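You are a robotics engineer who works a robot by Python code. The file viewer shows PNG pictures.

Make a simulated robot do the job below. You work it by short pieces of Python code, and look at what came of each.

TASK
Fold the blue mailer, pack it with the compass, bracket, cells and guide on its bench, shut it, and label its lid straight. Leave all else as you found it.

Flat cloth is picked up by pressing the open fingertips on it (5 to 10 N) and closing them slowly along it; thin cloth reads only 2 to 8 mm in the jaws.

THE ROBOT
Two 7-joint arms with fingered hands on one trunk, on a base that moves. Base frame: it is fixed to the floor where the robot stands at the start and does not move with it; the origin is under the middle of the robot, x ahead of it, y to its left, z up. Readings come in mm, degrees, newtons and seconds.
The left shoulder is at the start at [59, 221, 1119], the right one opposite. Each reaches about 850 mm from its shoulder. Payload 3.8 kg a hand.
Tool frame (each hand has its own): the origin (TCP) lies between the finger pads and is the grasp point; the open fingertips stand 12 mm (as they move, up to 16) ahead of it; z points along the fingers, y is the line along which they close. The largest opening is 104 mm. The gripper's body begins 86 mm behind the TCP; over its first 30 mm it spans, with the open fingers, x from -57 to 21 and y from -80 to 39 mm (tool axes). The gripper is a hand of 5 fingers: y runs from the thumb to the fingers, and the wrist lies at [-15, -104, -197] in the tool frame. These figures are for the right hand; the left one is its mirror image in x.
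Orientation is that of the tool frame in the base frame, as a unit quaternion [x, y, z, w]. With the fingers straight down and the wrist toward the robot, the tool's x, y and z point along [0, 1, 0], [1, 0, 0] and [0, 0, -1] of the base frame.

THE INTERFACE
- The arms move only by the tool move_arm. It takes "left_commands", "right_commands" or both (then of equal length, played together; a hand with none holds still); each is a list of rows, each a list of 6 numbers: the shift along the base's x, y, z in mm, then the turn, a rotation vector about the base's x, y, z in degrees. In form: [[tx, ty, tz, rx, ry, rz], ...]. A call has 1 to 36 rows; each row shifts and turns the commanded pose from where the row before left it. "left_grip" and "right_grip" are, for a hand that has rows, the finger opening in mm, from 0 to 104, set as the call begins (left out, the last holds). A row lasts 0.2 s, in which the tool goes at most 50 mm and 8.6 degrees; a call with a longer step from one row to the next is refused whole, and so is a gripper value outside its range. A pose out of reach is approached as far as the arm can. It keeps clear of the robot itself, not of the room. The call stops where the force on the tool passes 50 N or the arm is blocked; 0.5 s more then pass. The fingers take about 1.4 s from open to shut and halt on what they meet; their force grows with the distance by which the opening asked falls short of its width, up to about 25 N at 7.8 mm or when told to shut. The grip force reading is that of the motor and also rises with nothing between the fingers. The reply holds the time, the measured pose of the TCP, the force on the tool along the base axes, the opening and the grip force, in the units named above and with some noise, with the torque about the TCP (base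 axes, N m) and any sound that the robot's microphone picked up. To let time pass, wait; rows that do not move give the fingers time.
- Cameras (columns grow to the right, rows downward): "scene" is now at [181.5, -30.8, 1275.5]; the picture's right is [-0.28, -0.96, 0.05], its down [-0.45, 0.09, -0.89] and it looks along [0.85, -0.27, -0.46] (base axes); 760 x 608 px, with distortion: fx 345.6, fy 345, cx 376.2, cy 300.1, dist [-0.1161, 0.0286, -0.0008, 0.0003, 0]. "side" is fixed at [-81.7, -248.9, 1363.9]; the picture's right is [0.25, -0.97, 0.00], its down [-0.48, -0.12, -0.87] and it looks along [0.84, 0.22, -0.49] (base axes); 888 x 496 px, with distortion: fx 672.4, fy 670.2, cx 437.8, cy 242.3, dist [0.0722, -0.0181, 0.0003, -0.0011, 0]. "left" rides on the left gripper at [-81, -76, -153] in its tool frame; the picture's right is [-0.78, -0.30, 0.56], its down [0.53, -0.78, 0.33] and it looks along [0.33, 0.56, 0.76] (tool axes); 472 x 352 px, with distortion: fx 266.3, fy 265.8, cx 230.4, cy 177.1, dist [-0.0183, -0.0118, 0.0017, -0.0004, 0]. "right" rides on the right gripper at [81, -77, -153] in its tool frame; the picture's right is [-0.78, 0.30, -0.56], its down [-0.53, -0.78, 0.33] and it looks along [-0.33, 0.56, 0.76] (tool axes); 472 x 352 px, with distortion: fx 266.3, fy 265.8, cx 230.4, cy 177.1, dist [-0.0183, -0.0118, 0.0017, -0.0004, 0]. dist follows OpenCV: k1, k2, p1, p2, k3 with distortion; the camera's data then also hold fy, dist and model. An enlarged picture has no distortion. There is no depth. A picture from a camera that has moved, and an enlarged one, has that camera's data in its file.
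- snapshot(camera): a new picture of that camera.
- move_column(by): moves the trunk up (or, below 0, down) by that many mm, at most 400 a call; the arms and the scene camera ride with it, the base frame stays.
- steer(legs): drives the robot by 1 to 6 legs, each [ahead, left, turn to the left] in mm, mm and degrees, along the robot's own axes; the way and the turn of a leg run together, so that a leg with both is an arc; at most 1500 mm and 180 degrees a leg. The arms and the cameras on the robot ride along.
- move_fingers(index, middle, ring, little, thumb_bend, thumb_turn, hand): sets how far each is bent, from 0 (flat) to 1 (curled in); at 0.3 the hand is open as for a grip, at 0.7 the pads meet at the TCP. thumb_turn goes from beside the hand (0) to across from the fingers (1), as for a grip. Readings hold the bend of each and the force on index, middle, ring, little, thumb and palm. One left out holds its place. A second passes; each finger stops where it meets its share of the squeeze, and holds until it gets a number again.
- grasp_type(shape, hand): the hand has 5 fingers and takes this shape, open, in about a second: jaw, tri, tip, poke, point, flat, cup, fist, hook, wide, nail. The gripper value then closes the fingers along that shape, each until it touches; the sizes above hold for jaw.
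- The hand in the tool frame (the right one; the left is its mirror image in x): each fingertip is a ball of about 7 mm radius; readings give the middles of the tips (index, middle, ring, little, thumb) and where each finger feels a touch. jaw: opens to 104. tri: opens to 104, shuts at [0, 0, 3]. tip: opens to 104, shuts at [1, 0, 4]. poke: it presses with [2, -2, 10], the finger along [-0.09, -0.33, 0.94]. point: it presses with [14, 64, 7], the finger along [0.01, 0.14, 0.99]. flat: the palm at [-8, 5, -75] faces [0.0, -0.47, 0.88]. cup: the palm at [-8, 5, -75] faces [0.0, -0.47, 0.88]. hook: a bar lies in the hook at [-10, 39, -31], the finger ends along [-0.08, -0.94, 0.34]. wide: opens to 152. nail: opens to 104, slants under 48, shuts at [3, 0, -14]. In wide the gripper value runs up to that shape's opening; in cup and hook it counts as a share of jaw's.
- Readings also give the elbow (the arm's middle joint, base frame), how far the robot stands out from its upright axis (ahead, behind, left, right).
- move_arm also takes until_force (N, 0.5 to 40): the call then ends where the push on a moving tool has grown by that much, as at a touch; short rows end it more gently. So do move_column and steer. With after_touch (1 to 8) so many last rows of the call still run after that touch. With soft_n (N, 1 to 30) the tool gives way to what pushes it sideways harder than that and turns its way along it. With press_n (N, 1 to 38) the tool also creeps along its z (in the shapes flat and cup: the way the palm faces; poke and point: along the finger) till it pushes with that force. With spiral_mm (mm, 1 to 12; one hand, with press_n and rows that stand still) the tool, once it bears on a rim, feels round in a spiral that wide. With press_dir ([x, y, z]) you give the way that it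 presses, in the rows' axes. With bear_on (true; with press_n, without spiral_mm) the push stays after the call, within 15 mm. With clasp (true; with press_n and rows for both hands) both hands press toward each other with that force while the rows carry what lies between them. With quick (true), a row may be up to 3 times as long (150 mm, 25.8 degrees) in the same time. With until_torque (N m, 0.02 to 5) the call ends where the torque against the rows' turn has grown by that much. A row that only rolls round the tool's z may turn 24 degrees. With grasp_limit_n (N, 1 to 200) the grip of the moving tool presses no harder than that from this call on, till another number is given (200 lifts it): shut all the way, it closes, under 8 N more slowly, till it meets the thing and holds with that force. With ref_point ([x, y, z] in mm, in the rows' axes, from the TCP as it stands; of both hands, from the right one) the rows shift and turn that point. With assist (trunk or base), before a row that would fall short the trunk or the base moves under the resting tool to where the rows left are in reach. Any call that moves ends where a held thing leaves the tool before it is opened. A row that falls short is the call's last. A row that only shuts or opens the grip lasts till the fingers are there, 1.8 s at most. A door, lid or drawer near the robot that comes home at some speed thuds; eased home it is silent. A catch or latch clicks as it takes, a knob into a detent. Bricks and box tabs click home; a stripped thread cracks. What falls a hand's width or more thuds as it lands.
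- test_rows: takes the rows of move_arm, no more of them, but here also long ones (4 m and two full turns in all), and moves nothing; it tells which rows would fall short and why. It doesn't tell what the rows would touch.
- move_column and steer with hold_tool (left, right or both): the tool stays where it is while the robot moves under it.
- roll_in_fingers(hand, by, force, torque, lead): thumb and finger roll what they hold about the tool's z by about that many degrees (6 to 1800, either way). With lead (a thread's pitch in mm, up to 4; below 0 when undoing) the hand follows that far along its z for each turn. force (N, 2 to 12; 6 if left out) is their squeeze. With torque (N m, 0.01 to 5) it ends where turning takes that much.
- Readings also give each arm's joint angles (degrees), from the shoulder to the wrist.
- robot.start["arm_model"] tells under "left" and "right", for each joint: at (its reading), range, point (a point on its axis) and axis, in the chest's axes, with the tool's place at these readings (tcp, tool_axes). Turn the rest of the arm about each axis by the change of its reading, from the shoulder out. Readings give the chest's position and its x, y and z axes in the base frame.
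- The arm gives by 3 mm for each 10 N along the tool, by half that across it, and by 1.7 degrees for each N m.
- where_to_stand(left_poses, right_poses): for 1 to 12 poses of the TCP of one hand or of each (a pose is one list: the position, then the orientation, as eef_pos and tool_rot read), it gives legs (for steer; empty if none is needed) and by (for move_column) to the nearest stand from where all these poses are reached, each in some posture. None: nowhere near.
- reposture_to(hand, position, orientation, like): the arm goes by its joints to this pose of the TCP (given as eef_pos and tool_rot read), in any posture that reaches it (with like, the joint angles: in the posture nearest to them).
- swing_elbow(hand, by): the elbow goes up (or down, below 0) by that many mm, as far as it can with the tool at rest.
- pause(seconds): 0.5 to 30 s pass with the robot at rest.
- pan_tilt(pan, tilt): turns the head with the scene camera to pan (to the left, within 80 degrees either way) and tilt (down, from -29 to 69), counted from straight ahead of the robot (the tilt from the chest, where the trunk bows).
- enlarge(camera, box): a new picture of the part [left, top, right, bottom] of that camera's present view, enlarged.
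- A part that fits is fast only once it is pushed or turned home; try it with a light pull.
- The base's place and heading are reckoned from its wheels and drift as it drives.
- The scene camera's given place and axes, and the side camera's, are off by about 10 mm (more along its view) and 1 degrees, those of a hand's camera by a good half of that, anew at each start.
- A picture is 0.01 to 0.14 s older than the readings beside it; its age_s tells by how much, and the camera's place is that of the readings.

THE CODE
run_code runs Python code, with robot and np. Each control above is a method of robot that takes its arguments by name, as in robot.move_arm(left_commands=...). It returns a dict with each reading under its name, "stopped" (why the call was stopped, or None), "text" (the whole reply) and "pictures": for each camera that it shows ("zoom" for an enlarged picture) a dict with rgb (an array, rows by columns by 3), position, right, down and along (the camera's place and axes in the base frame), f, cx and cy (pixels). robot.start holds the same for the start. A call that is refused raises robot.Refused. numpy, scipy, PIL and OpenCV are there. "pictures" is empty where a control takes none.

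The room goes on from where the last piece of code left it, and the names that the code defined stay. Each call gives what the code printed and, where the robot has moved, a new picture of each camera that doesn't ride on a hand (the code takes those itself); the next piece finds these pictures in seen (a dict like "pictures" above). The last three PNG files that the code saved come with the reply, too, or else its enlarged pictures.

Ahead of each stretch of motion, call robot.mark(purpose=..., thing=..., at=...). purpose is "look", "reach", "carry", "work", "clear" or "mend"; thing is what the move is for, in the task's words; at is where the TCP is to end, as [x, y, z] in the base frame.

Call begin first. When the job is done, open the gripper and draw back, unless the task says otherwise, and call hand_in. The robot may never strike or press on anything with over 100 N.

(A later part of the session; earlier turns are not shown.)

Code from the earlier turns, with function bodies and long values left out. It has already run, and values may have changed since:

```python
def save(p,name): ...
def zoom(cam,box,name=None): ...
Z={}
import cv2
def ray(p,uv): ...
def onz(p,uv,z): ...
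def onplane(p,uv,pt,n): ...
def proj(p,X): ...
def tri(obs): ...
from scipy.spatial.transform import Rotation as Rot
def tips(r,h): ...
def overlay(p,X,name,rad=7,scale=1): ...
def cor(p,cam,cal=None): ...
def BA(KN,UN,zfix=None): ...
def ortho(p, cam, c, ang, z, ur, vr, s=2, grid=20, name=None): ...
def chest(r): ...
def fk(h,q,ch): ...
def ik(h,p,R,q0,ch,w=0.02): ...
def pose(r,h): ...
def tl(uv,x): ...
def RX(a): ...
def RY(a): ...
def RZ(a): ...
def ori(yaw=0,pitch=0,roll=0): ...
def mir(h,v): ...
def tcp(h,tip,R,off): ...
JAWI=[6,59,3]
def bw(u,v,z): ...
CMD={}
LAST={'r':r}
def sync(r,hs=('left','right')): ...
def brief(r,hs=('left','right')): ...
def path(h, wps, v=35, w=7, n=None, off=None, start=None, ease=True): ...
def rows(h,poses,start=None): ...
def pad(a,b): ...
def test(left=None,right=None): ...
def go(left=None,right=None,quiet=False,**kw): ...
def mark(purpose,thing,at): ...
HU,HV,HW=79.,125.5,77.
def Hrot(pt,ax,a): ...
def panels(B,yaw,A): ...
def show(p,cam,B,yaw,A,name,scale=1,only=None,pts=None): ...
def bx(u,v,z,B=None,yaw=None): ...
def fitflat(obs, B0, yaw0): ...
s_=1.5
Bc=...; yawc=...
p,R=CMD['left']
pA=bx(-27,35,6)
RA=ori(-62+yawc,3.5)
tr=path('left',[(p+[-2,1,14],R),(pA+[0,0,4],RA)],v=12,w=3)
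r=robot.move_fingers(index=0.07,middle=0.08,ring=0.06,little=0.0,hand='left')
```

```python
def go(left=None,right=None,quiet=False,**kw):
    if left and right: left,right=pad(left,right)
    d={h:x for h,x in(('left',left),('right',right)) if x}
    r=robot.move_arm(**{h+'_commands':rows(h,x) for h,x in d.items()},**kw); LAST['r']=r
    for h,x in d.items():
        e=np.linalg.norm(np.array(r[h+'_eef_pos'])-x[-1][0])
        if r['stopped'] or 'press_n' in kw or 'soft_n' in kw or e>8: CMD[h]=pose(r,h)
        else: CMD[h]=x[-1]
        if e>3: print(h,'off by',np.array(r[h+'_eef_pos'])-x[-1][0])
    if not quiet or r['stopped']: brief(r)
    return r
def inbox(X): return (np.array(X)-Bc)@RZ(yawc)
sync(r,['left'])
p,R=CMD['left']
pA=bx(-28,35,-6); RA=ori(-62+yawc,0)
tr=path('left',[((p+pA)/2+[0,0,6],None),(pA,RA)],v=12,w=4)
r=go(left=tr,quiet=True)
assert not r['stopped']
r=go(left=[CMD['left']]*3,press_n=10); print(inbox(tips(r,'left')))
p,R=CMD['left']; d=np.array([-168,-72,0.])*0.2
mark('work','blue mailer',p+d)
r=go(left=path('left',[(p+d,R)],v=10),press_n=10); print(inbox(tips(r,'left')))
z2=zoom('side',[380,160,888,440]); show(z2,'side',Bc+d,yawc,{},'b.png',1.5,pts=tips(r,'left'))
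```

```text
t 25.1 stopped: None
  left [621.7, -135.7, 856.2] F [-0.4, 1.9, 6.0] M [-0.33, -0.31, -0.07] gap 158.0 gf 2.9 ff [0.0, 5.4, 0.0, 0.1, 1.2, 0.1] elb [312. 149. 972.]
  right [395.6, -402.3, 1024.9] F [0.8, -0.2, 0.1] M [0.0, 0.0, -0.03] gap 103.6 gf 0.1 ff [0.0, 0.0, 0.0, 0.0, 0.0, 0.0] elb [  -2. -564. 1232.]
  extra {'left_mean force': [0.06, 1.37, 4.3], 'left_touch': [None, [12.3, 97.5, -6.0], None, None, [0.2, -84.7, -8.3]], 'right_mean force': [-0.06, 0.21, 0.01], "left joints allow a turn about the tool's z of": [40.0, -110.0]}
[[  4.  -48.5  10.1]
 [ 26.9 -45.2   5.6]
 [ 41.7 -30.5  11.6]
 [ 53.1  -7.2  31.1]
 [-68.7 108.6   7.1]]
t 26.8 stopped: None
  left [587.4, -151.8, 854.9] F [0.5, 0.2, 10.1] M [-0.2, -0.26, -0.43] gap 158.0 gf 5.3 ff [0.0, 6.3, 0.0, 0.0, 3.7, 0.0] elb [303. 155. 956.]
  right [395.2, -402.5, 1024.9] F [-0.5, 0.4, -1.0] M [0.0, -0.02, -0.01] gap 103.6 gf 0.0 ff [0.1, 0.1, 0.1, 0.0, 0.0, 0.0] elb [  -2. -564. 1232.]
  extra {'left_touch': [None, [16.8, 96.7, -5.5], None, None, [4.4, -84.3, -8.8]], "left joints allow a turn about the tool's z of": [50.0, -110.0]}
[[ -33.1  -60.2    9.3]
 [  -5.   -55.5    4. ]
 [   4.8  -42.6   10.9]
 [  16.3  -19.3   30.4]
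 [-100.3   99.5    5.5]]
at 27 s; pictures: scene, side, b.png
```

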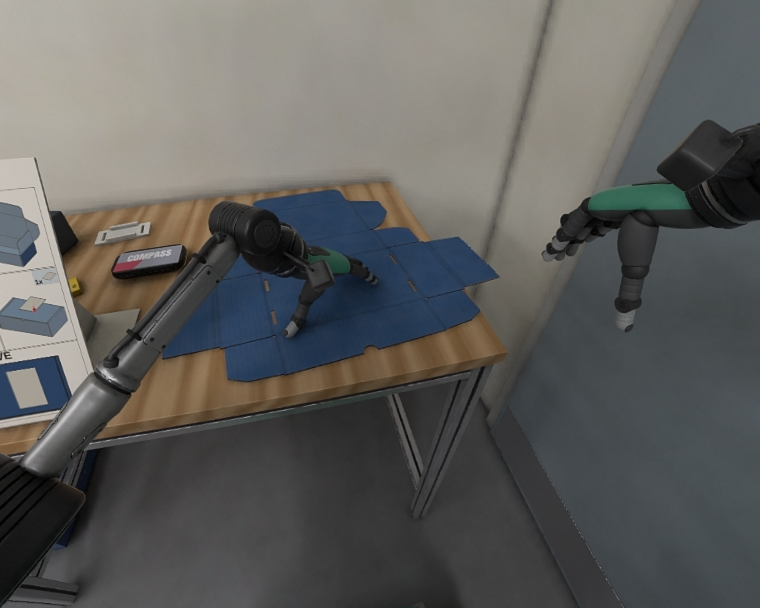

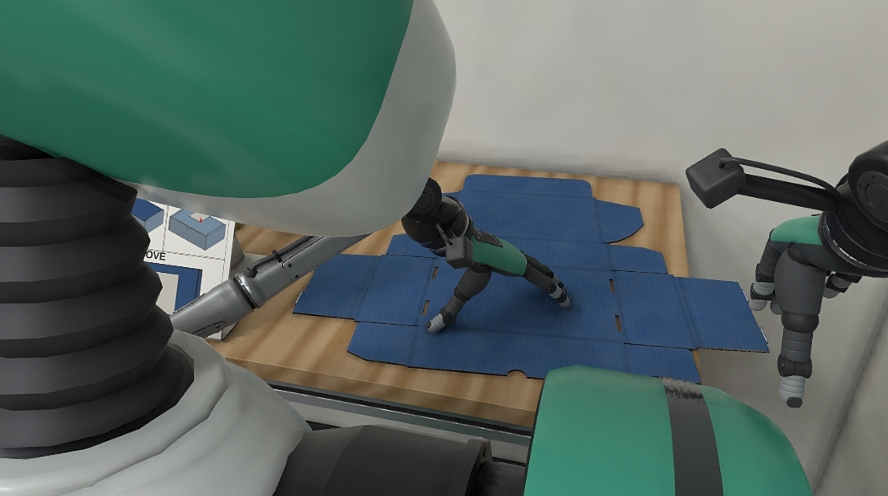

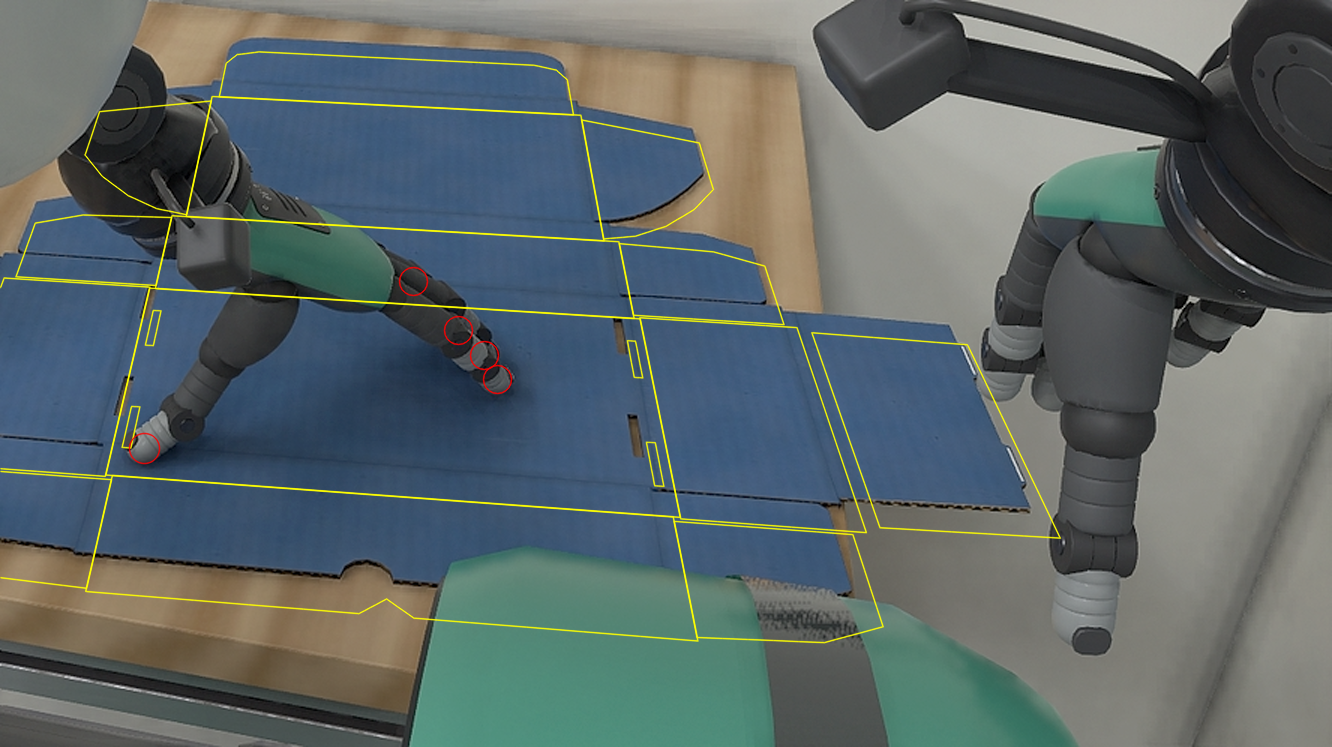

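```python
Bc,yawc=fitflat([('side',z2,(620/s_,336/s_),(42,-119,0)),('side',z2,(635/s_,435/s_),(-42,-119,0)),('side',z2,(122/s_,396/s_),(-42,119,0)),('side',z2,(1029/s_,508/s_),(-74,-284,0))],Bc,7)
print(inbox(tips(r,'left')))
r=go(left=[CMD['left']]*5,press_n=20); print(inbox(tips(r,'left')))
p,R=CMD['left']; d=np.array([-153,-66,0.])*0.3
mark('work','blue mailer',p+d)
r=go(left=path('left',[(p+d,R)],v=10),press_n=20); print(inbox(tips(r,'left')-d))
z2=zoom('side',[380,160,888,440]); show(z2,'side',Bc+d,yawc,{},'b.png',1.5,pts=tips(r,'left'))
```

```text
fit [ 642.2 -172.     6.9] res [-0.7 -0.6 -0.2  0.1  0.6  0.1  0.3  0.4]
[[-18.7 -56.6   9.3]
 [  9.2 -51.6   4. ]
 [ 18.9 -38.5  10.9]
 [ 30.2 -15.1  30.4]
 [-87.9 102.2   5.5]]
left off by [ 3.3  2.3 -1.5]
t 28.0 stopped: None
  left [590.7, -149.5, 853.4] F [4.7, 3.7, 19.7] M [-0.12, -0.18, 0.28] gap 158.3 gf 10.0 ff [0.1, 10.5, 0.0, 0.0, 9.6, 0.0] elb [303. 155. 956.]
  right [395.8, -401.9, 1023.8] F [-0.2, 0.4, 0.6] M [-0.04, 0.0, -0.02] gap 103.6 gf 0.0 ff [0.0, 0.0, 0.0, 0.0, 0.0, 0.1] elb [  -2. -564. 1232.]
  extra {'left_mean force': [3.52, 2.23, 16.91], 'left_touch': [None, [9.4, 97.2, -6.1], None, None, [3.3, -84.0, -11.3]], 'right_mean force': [0.02, 0.1, 0.16], "left joints allow a turn about the tool's z of": [50.0, -110.0]}
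[[-13.2 -53.8   8. ]
 [  8.1 -50.6   3.1]
 [ 24.  -34.9   9.7]
 [ 34.6 -11.1  29.2]
 [-87.5 103.    4.3]]
t 29.8 stopped: None
  left [545.9, -168.5, 853.2] F [7.1, 3.7, 19.9] M [-0.06, -0.12, 0.03] gap 158.3 gf 10.3 ff [0.1, 10.1, 0.0, 0.1, 9.9, 0.1] elb [291. 162. 938.]
  right [396.2, -402.0, 1023.9] F [-0.1, 0.1, 0.2] M [0.04, 0.0, 0.02] gap 103.6 gf 0.2 ff [0.0, 0.0, 0.0, 0.0, 0.1, 0.1] elb [  -2. -564. 1232.]
  extra {'left_touch': [None, [7.8, 98.1, -7.3], None, None, [5.4, -84.0, -10.9]], "left joints allow a turn about the tool's z of": [70.0, -100.0]}
[[-12.6 -53.4   7.7]
 [  7.1 -52.5   3.6]
 [ 24.7 -34.7   9.6]
 [ 35.4 -11.1  29.2]
 [-83.9 105.1   4.5]]
at 30 s; pictures: scene, side, b.png
```

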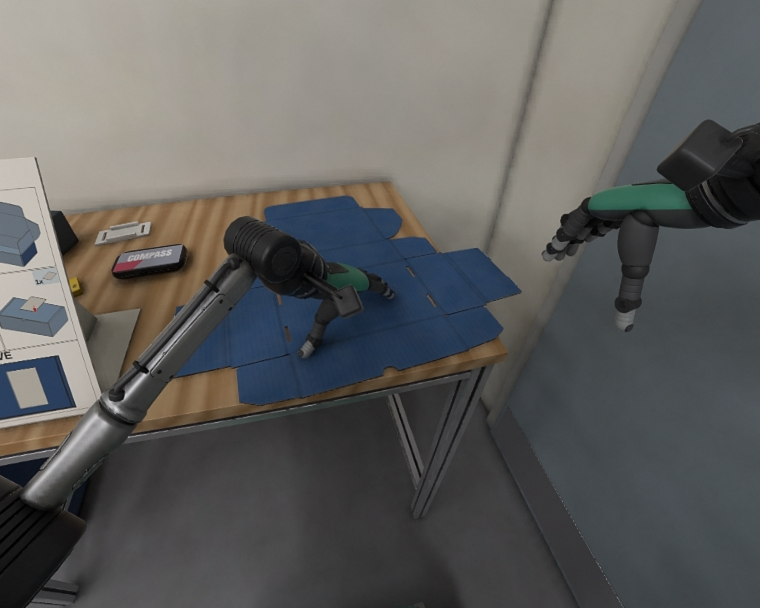

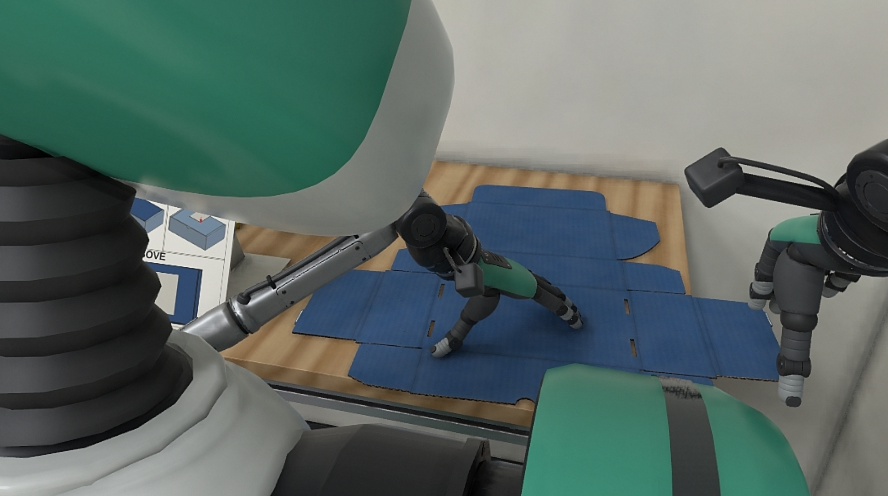

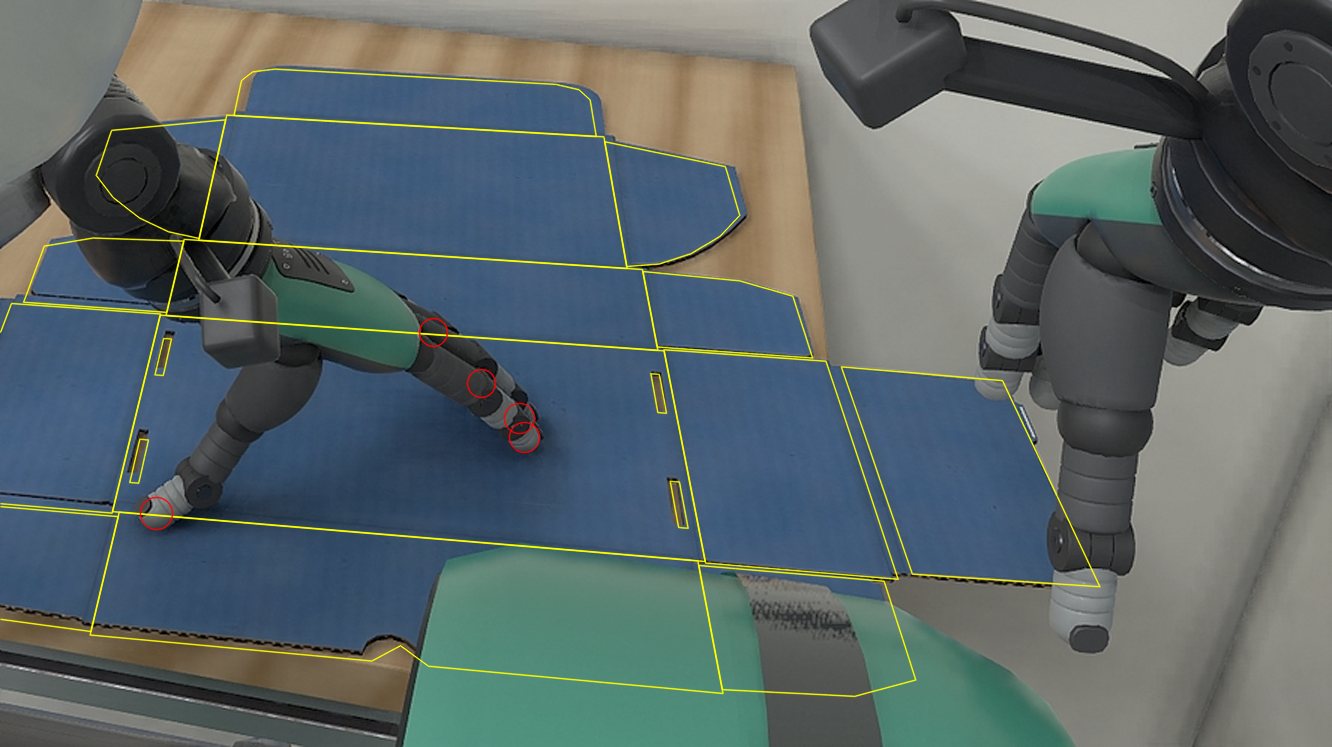

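```python
def cmdpose(r,h):
    p,R=pose(r,h); F=np.array(r[h+'_ft_force']); M=np.array(r[h+'_moment'])
    if np.linalg.norm(F)<2.5: return p,R
    Ft=R.T@F; d=R@(Ft*[.15,.15,.3])
    return p-d, Rot.from_rotvec(-np.radians(1.7*M)).as_matrix()@R
def sync(r,hs=('left','right')):
    LAST['r']=r
    for h in hs: CMD[h]=cmdpose(r,h)
def go(left=None,right=None,quiet=False,**kw):
    if left and right: left,right=pad(left,right)
    d={h:x for h,x in(('left',left),('right',right)) if x}
    r=robot.move_arm(**{h+'_commands':rows(h,x) for h,x in d.items()},**kw); LAST['r']=r
    for h,x in d.items():
        c=cmdpose(r,h); e=np.linalg.norm(c[0]-x[-1][0])
        if r['stopped'] or 'press_n' in kw or 'soft_n' in kw or e>2.5 : CMD[h]=c
        else: CMD[h]=x[-1]
        if e>3: print(h,'off by',c[0]-x[-1][0])
    if not quiet or r['stopped']: brief(r)
    return r
Bc,yawc=fitflat([('side',z2,(657/s_,394/s_),(42,-119,0)),('side',z2,(675/s_,501/s_),(-42,-119,0)),('side',z2,(138/s_,453/s_),(-42,119,0)),('side',z2,(164/s_,352/s_),(42,119,0))],Bc,7)
sync(r,['left']); p,R=CMD['left']
pA=bx(-24,35,-6); RA=ori(-62+yawc,0)
mark('reach','blue mailer',pA)
r=go(left=path('left',[(p+[3,0,14],R),(pA+[-4,0,6],RA),(pA,RA)],v=12,w=4),quiet=True)
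if r['stopped']:
    p,R=CMD['left']; r=go(left=path('left',[(p+[2,0,6],R),(pA+[-4,0,6],RA),(pA,RA)],v=12,w=4),quiet=True)
r=go(left=[CMD['left']]*6,press_n=20); print(inbox(tips(r,'left')))
p,R=CMD['left']; Bn=np.array([485,-238,863.3]); pe=Bn+RZ(-yawc)@(p-Bc); Re=RZ(-yawc)@R
mark('work','blue mailer',pe)
r=go(left=path('left',[(pe,Re)],v=11),press_n=20,bear_on=True)
Bc=Bn.copy(); yawc=0; print(inbox(tips(r,'left')))
z1=zoom('scene',[170,190,620,470]); show(z1,'scene',Bc,yawc,{},'a.png',1.5,pts=tips(r,'left'))
z2=zoom('side',[380,160,888,440]); show(z2,'side',Bc,yawc,{},'b.png',1.5,pts=tips(r,'left'))
```

```text
fit [ 598.5 -190.9    6. ] res [ 0.4 -1.   0.   0.7 -0.4  0.5 -0.  -0.5]
left off by [-16.8  -6.4   0.9]
t 31.2 stopped: stopped in row 5 (left hand): the held thing left the tool; the commanded pose is now the measured one
  left [554.6, -164.8, 858.9] F [2.3, 1.1, 2.5] M [-0.19, -0.18, 0.17] gap 157.8 gf 1.1 ff [0.0, 2.9, 0.1, 0.0, 0.0, 0.0] elb [295. 161. 946.]
  right [396.4, -402.1, 1023.2] F [-0.7, 1.1, -0.3] M [0.02, -0.01, -0.03] gap 103.6 gf 0.1 ff [0.1, 0.0, 0.0, 0.0, 0.0, 0.1] elb [  -2. -564. 1232.]
  extra {'left_touch': [None, [6.8, 93.1, -1.9], None, None, None], "left joints allow a turn about the tool's z of": [70.0, -100.0], 'stopped in row 5 (left hand)': 'the held thing left the tool; the commanded pose is now the measured one'}
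left off by [-0.3 -2.7 -7.6]
t 34.2 stopped: None
  left [570.3, -160.8, 855.7] F [-2.2, 2.8, 20.0] M [-0.35, -0.36, 0.05] gap 158.3 gf 9.7 ff [0.0, 11.9, 0.0, 0.0, 8.6, 0.1] elb [296. 156. 949.]
  right [394.2, -400.7, 1025.2] F [-0.1, -0.4, 0.6] M [0.02, 0.03, 0.05] gap 103.6 gf 0.1 ff [0.0, 0.0, 0.0, 0.0, 0.0, 0.0] elb [  -2. -564. 1232.]
  extra {'left_mean force': [-1.37, 1.05, 13.17], 'left_touch': [None, [9.5, 97.5, -4.8], None, None, [0.6, -83.5, -10.2]], 'right_mean force': [-0.16, 0.28, 0.2], "left joints allow a turn about the tool's z of": [60.0, -120.0]}
[[  7.7 -49.5  10.8]
 [ 30.  -47.    4.2]
 [ 46.1 -31.7  12.9]
 [ 57.   -8.   32.4]
 [-64.8 106.9   5.7]]
left off by [ 2.2  4.5 -6. ]
t 37.3 stopped: None
  left [463.8, -200.9, 850.2] F [8.4, 1.3, 21.7] M [0.57, 0.3, -0.09] gap 158.9 gf 10.6 ff [3.4, 3.4, 0.0, 0.0, 15.1, 0.1] elb [275. 156. 918.]
  right [395.9, -402.7, 1024.2] F [-0.6, 0.9, -0.9] M [0.01, 0.02, 0.02] gap 103.6 gf 0.1 ff [0.1, 0.0, 0.0, 0.1, 0.0, 0.0] elb [  -2. -564. 1232.]
  extra {'left_still pressing with': 20, 'left_touch': [[-12.2, 88.4, -12.2], [3.6, 102.7, -11.4], None, None, [5.9, -84.6, -12.3]], "left joints allow a turn about the tool's z of": [110.0, -90.0]}
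[[ 10.9 -47.    3.4]
 [ 30.1 -51.    4.1]
 [ 50.7 -28.5   6.1]
 [ 61.4  -4.7  24.7]
 [-55.9 113.8   4.1]]
at 37 s; pictures: scene, side, a.png, b.png
```

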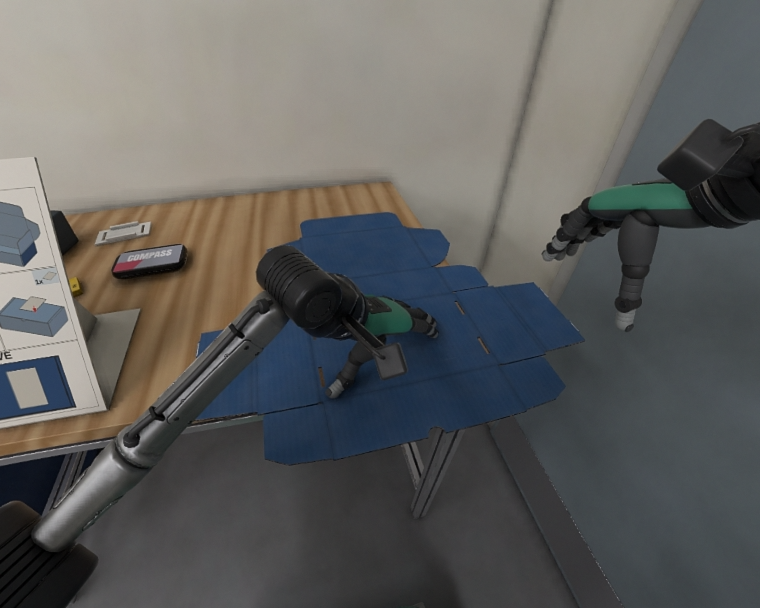

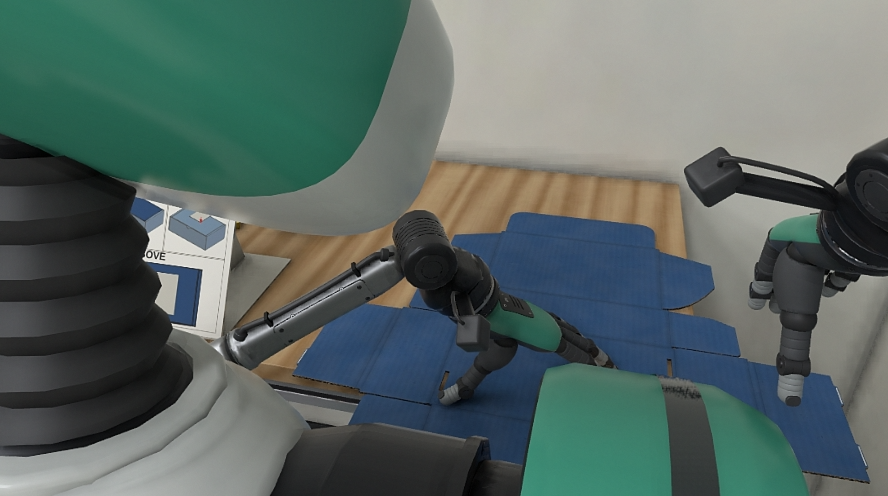

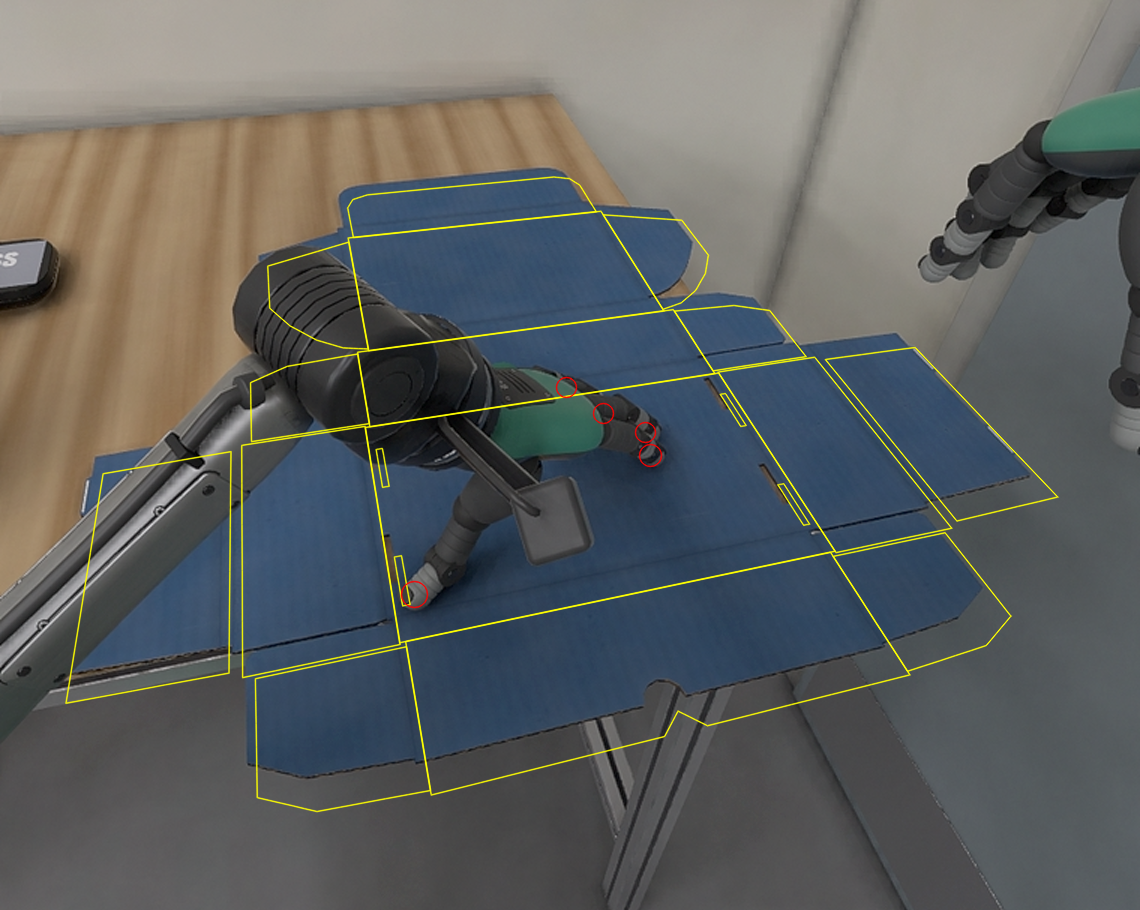

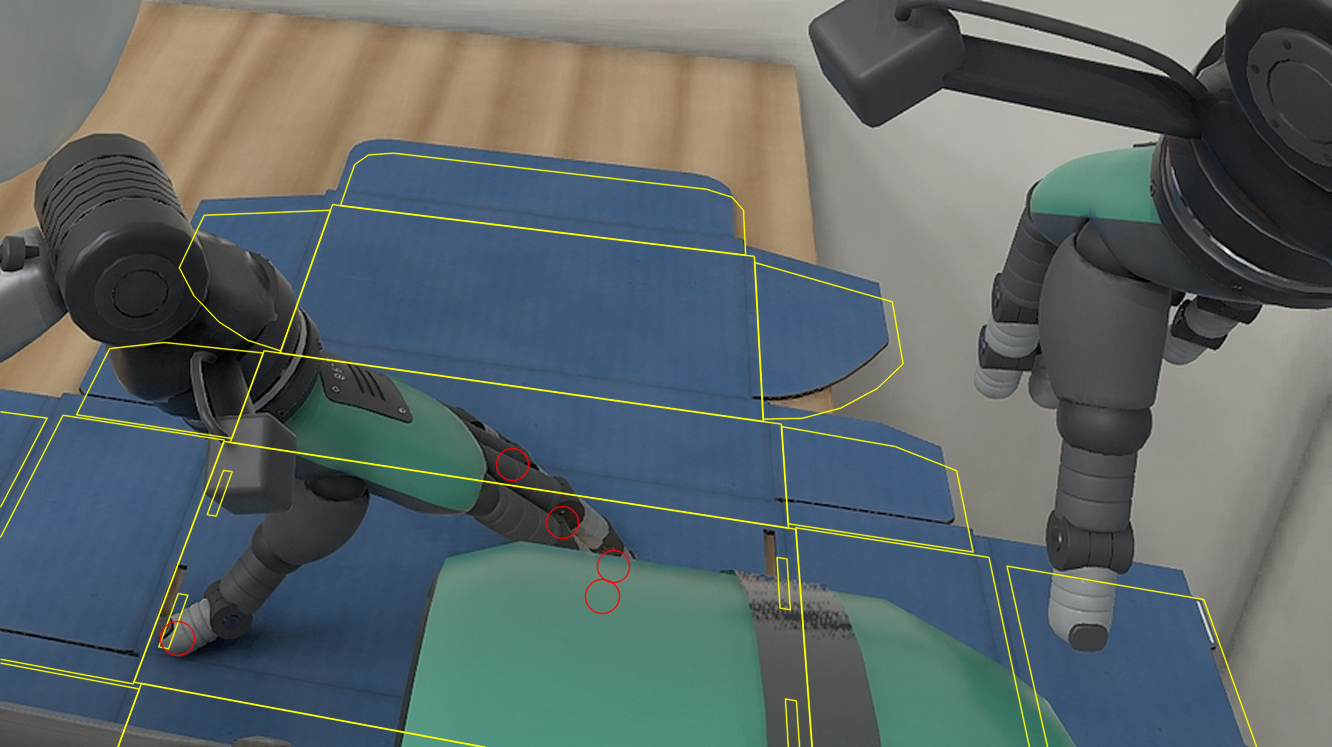

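```python
Bc,yawc=fitflat([('side',z2,(769/s_,555/s_),(42,-119,0)),('side',z2,(887/s_,343/s_),(222,-182,0)),('scene',z1,(716/s_,394/s_),(42,-119,0)),('scene',z1,(776/s_,484/s_),(-42,-119,0)),('scene',z1,(417/s_,763/s_),(-156,122.5,0)),('scene',z1,(1027/s_,477/s_),(-74,-284,0))],Bc,0)
print(inbox(tips(r,'left')))
MCP=np.array([[4,31,-77],[-12,32,-79],[-28,30,-79],[-44,27,-83.]])
def chain(a,b,ra,rb,n):
    return [np.r_[np.array(a,float)+(np.array(b,float)-a)*t,ra+(rb-ra)*t] for t in np.linspace(0,1,n)]
def fingerjoints(i,tip):
    # circular-arc guess of the joints between knuckle and tip
    Ls=np.array([42,23,19.])*(0.82 if i==3 else 1); m=MCP[i]; d=np.array(tip,float)-m; D=np.hypot(d[1],d[2])
    best=None
    for b in np.radians(np.arange(0,100,1.)):
        an=np.array([0,b,1.8*b]); e=np.array([np.sum(Ls*np.cos(an)),np.sum(Ls*np.sin(an))]); err=abs(np.linalg.norm(e)-D)
        if best is None or err<best[0]: best=(err,an,e)
    _,an,e=best; a0=np.arctan2(d[2],d[1])-np.arctan2(e[1],e[0]); sc=D/np.linalg.norm(e)
    c=np.cumsum(np.c_[Ls*np.cos(an+a0),Ls*np.sin(an+a0)],0)*sc; fr=np.cumsum(Ls)/Ls.sum()
    return [m]+[m+[d[0]*fr[k],c[k,0],c[k,1]] for k in range(3)]
def handmodel(h,ft):
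    ft=[mir(h,t) for t in ft]; S=[];N=[]
    def add(n,l): S.extend(l); N.extend([n]*len(l))
    for i,n in enumerate(('index','middle','ring','little')):
        J=fingerjoints(i,ft[i]); add(n+'P',chain(J[0],J[1],11,10,5)); add(n+'M',chain(J[1],J[2],10,9,3)); add(n+'D',chain(J[2],J[3],8.5,7,3))
    c=np.array([3,-22,-90.]); t=ft[4]; add('thumb',chain(c,c+(t-c)*.45,16,13,4)+chain(c+(t-c)*.45,c+(t-c)*.78,11,10,3)); add('thumbD',chain(c+(t-c)*.78,t,9,7.5,3))
    for x in(5,-10,-26,-41): add('palm',chain([x,22,-85],[x*.8-3,-45,-118],15,20,5))
    add('wrist',chain([-15,-66,-140],[-15,-104,-197],42,46,3)); add('wrist',[np.array([-15+k,-104,-197,42.]) for k in(-30,30)])
    add('cam',[np.array([88,-84,-166,27.])]+chain([20,-66,-150],[80,-80,-165],10,10,4))
    S=np.array(S); S[:,:3]=[mir(h,s) for s in S[:,:3]]; return S,np.array(N)
def polydist(P,X):
    n=np.cross(P[1]-P[0],P[-1]-P[0]); 
    if np.linalg.norm(n)<1e-6: n=np.cross(P[1]-P[0],P[3]-P[0])
    n/=np.linalg.norm(n); e1=(P[1]-P[0])/np.linalg.norm(P[1]-P[0]); e2=np.cross(n,e1)
    P2=np.c_[(P-P[0])@e1,(P-P[0])@e2].astype('f4'); X2=np.c_[(X-P[0])@e1,(X-P[0])@e2]
    din=np.array([max(0,-cv2.pointPolygonTest(P2,(float(a),float(b)),True)) for a,b in X2])
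    return np.hypot(din,(X-P[0])@n)
def boxdist(X,lo,hi):
    d=np.maximum(np.maximum(np.array(lo)-X,X-np.array(hi)),0); return np.linalg.norm(d,axis=1)
BOARD=np.array([[463,158,861],[457,499,861],[616,502,1122],[622,161,1122.]])
def clear(hm,ps,A,other=None,lim=12,B=None,yaw=None,skip=()):
    S,N=hm; X=ps[0]+S[:,:3]@ps[1].T; out=[]
    for n,(P,T) in panels(Bc if B is None else B,yawc if yaw is None else yaw,A).items():
        if n.startswith('slot') or n in skip: continue
        d=polydist(P-1.5*T[:3,2],X)-S[:,3]-1.5; out.append((n,d))
    out+= [('table',boxdist(X,[440,-384,830],[1060,702,860.5])-S[:,3]),('wallR',X[:,1]+735-S[:,3]-15),('wallB',1065-X[:,0]-S[:,3]),('board',polydist(BOARD,X)-S[:,3]-10)]
    if other:
        (S2,N2),p2=other; X2=p2[0]+S2[:,:3]@p2[1].T
        out.append(('other',(np.linalg.norm(X[:,None]-X2[None],axis=2)-S2[None,:,3]).min(1)-S[:,3]-10))
    return ' '.join(f'{n}:{N[d.argmin()]}{d.min():.0f}' for n,d in out if d.min()<lim)
def hm_now(h,r=None): r=r or LAST['r']; return handmodel(h,r[h+'_fingertips']),pose(r,h)
def ikpath(h,tr,r=None,every=2):
    r=r or LAST['r']; q=np.array(r[h+'_joint angles'])
    for i,(p,R) in enumerate(tr):
        q,ep,er=ik(h,p,R,q,chest(r))
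        if i%every==0 or ep>1 or i==len(tr)-1: print('  ',i,np.round(q),round(ep,1),'elb',np.round(fk(h,q,chest(r))[2][3]))
HR=handmodel('right',r['right_fingertips']); LH=hm_now('left')
print(np.round(fingerjoints(0,[6,59,3])))
def arcb(th,rad,off,v):
    t=np.radians(th); return bx(HU+rad*np.cos(t)+off*np.sin(t),v,-1.5+rad*np.sin(t)-off*np.cos(t))
Ra=ori(-10,35,80)
app=path('right',[(bx(110,-225,85),ori(-8,22,50)),(bx(215,-215,15),ori(-10,35,76)),(bx(232,-196,-19),Ra),(bx(234,-166,-19),Ra)],off=JAWI,v=34,w=7.5)
for i,ps in enumerate(app): print(i,np.round(inbox(ps[0]+ps[1]@JAWI)),clear(HR,ps,{},LH))
test(right=app); ikpath('right',app)
```

```text
fit [ 500.6 -233.5    0.3] res [ 0.1 -0.  -0.2 -0.1 -0.3 -0.1 -1.4  0.2  0.1 -0.   2.2 -0.4]
[[ -5.1 -51.6   3.4]
 [ 14.1 -55.6   4.1]
 [ 34.8 -33.3   6.1]
 [ 45.6  -9.5  24.7]
 [-70.9 109.7   4.1]]
[[  4.  31. -77.]
 [  5.  45. -37.]
 [  6.  53. -15.]
 [  6.  59.   3.]]
0 [ -38. -169.  155.] 
1 [ -24. -180.  151.] 
2 [  -6. -192.  144.] 
3 [  13. -202.  135.] 
4 [  32. -211.  126.] 
5 [  53. -217.  116.] 
6 [  74. -222.  104.] 
7 [  96. -224.   93.] 
8 [ 119. -225.   80.] 
9 [ 142. -224.   68.] 
10 [ 167. -223.   54.] 
11 [ 192. -220.   37.] 
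12 [ 215. -215.   15.] 
13 [ 228. -204.  -12.] 
14 [ 234. -181.  -19.] wr:indexD7
15 [ 234. -166.  -19.] wr:indexM1 table:indexD7
16 rows: every row is in reach
right fingertips at the last pose, as now bent (base frame): [[734.0, -399.0, 846.0], [725.0, -399.0, 831.0], [715.0, -404.0, 818.0], [703.0, -424.0, 810.0], [636.0, -383.0, 908.0]]
   0 [ 50. 117. -28. 135.  97. -54.  36.] 0.0 elb [   3. -565. 1229.]
   2 [ 48. 108. -30. 121. 105. -57.  30.] 0.0 elb [  33. -580. 1198.]
   4 [ 46.  95. -28. 106. 109. -63.  28.] 0.0 elb [  74. -590. 1146.]
   6 [ 49.  80. -29.  90. 109. -71.  29.] 0.0 elb [ 121. -583. 1089.]
   8 [ 55.  67. -31.  74. 109. -75.  31.] 0.0 elb [ 168. -562. 1051.]
   10 [ 62.  55. -33.  55. 109. -76.  32.] 0.0 elb [ 217. -529. 1032.]
   12 [ 71.  42. -34.  29. 109. -76.  28.] 0.0 elb [ 272. -479. 1031.]
   14 [ 68.  36. -32.  26. 110. -71.  26.] 0.0 elb [ 281. -458. 1014.]
   15 [ 65.  38. -32.  33. 110. -68.  30.] 0.0 elb [ 271. -464. 1003.]
at 37 s; pictures: scene, side
```

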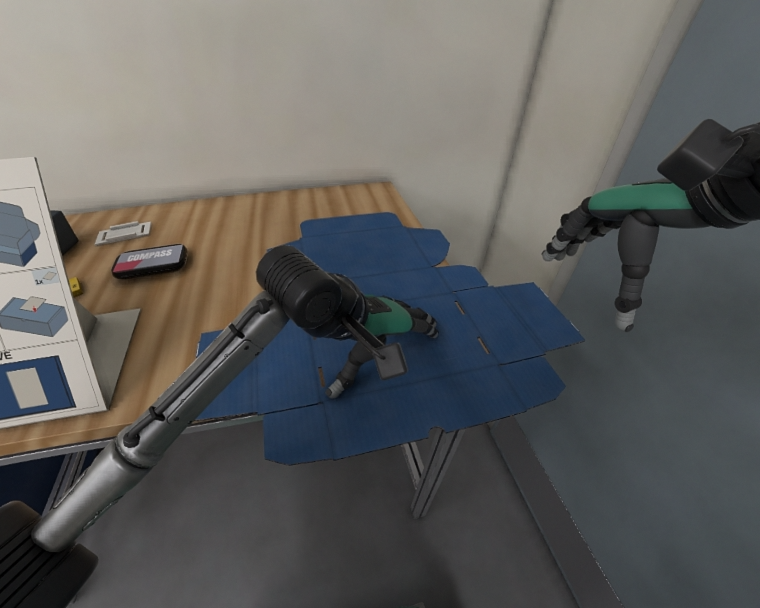

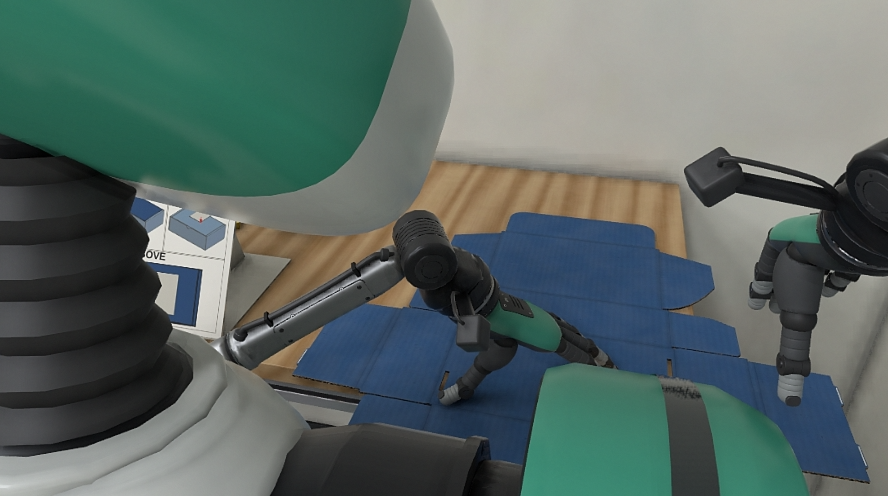

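```python
Ra=ori(-10,35,80)
wp=[(bx(110,-225,85),ori(-8,22,50)),(bx(208,-212,15),ori(-12,35,76)),(bx(226,-194,-19),Ra),(bx(228,-166,-21),Ra)]
app=path('right',wp,off=JAWI,v=34,w=7.5)
wp2=[(arcb(8,150,9,-165),Ra),(arcb(20,150,9,-160),ori(-9,33,81)),(arcb(32,150,9,-142),ori(-7,30,82)),(arcb(45,150,9,-130),ori(-5,26,83))]
arc=path('right',wp2,off=JAWI,v=14,w=4,start=app[-1])
def thb(X):
    u,v,z=inbox(X); rr=np.hypot(u-HU,z+1.5); return np.degrees(np.arctan2(z+1.5,u-HU)+np.arcsin(9/rr))
for i,ps in enumerate(arc):
    th=max(0,thb(ps[0]+ps[1]@JAWI)); print(i,round(th),clear(HR,ps,dict(back=th),LH))
test(right=app+arc)
mark('reach','blue mailer',app[-1][0])
r=go(right=app,quiet=True); assert not r['stopped']
print(inbox(tips(r,'right')))
mark('work','blue mailer',arc[-1][0])
r=go(right=arc); print(inbox(tips(r,'right')))
z1=zoom('scene',[170,120,620,470]); show(z1,'scene',Bc,yawc,dict(back=45),'a.png',1.5,pts=tips(r,'right'))
rr_=robot.snapshot(camera='right'); show(rr_['pictures']['right'],'right',Bc,yawc,dict(back=45),'b.png',2)
```

```text
0 0 wr:indexM-3 table:indexD7
1 2 wr:indexM-8 table:indexD7
2 7 wr:indexM-9 table:middleD7
3 12 wr:indexM-9 table:middleD9
4 17 wr:indexM-9 table:ringD11
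5 22 wr:indexM-9
6 26 wr:indexM-10
7 30 wr:indexM-10
8 34 wr:indexM-10
9 39 wr:middleP-10
10 43 lid:indexD11 wr:indexM-10
11 45 lid:indexD9 wr:indexM-9
28 rows: every row is in reach
right fingertips at the last pose, as now bent (base frame): [[691.0, -363.0, 962.0], [684.0, -363.0, 947.0], [677.0, -368.0, 932.0], [668.0, -388.0, 922.0], [584.0, -355.0, 1009.0]]
right off by [-1.7 -2.7 -0.4]
[[ 226.5 -169.1  -20.9]
 [ 216.  -169.2  -34.9]
 [ 205.8 -174.1  -48.3]
 [ 194.3 -194.3  -56.4]
 [ 128.2 -152.4   41.5]]
right off by [-0.1  2.9  1.5]
t 44.8 stopped: None
  left [462.8, -201.6, 852.0] F [3.6, 2.1, 20.5] M [0.52, 0.19, -0.2] gap 159.0 gf 9.9 ff [1.2, 4.1, 0.9, 0.0, 13.6, 0.0] elb [275. 156. 918.]
  right [637.2, -358.2, 983.8] F [0.1, -0.9, 0.0] M [-0.02, -0.01, 0.03] gap 103.2 gf 0.1 ff [0.0, 0.0, 0.0, 0.1, 0.1, 0.0] elb [ 210. -511.  986.]
  extra {'left_still pressing with': 20, 'left_touch': [[-6.1, 90.0, -12.3], [3.0, 103.7, -12.5], [31.5, 90.9, -10.6], None, [5.7, -84.2, -13.0]], "right joints allow a turn about the tool's z of": [70.0, -80.0]}
[[ 187.2 -125.8  101.7]
 [ 183.5 -127.3   84.8]
 [ 176.  -132.3   69.8]
 [ 167.4 -152.9   59.3]
 [  83.6 -118.6  146.1]]
at 45 s; pictures: scene, side, a.png, b.png
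```

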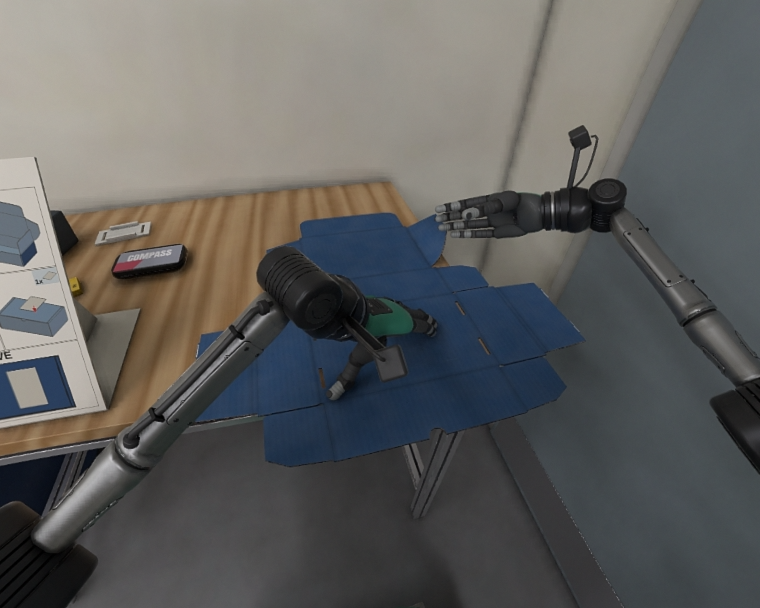

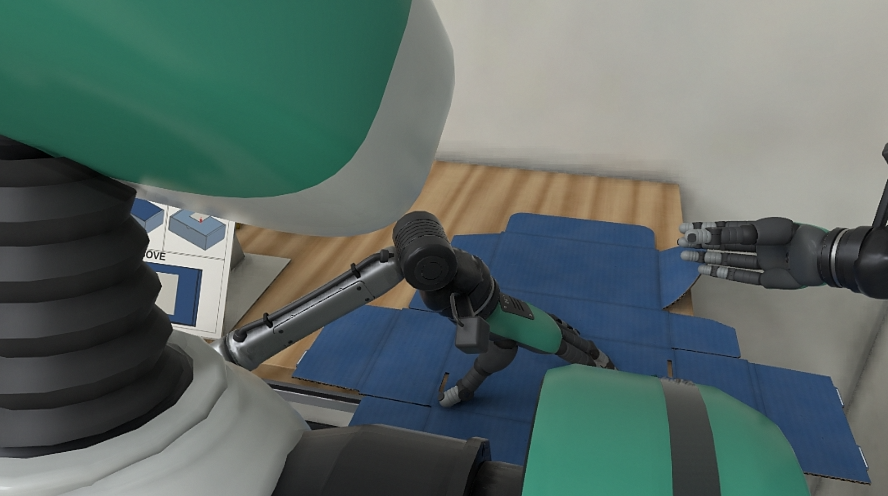

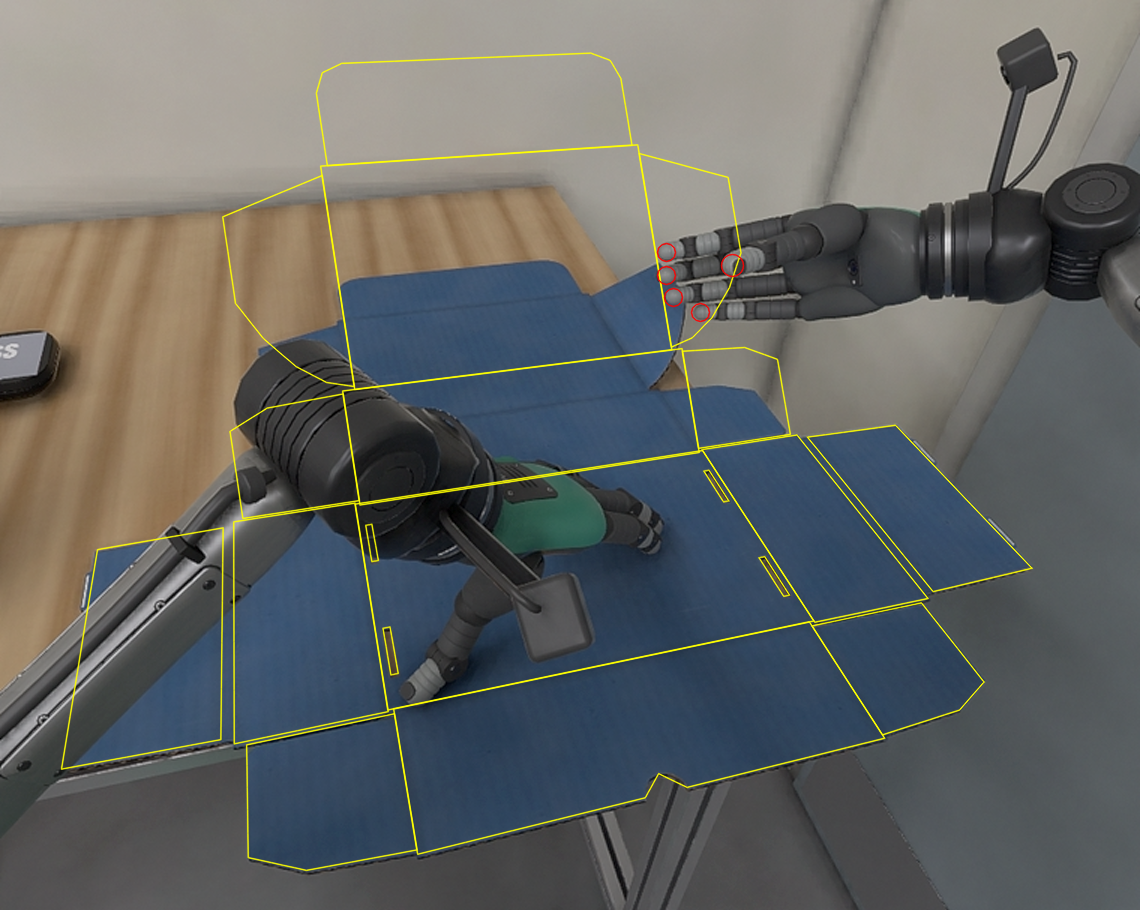

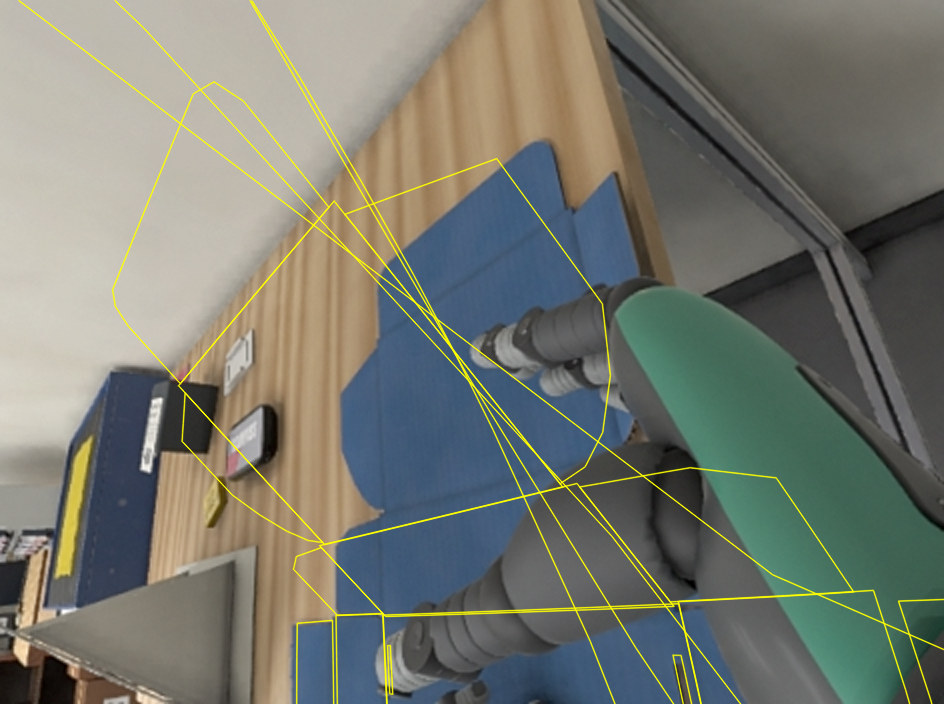

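```python
za=zoom('side',[600,200,760,340]); 
q=cor(za,'side')
for a in (20,30,40,50,60): print(a,proj(q,panels(Bc,yawc,dict(wr=a))['wr'][0][4:6]).round())
show(za,'side',Bc,yawc,dict(wr=40),'a.png',1)
zb=zoom('scene',[380,180,500,290]); show(zb,'scene',Bc,yawc,dict(wr=40),'b.png',1)
Z['items_r']=zoom('right',[50,155,150,290],'c.png')
```

```text
20 [[563. 260.]
 [548. 182.]]
30 [[553. 234.]
 [539. 157.]]
40 [[538. 210.]
 [525. 133.]]
50 [[518. 188.]
 [506. 112.]]
60 [[493. 169.]
 [482.  95.]]
at 45 s; pictures: a.png, b.png, c.png
```

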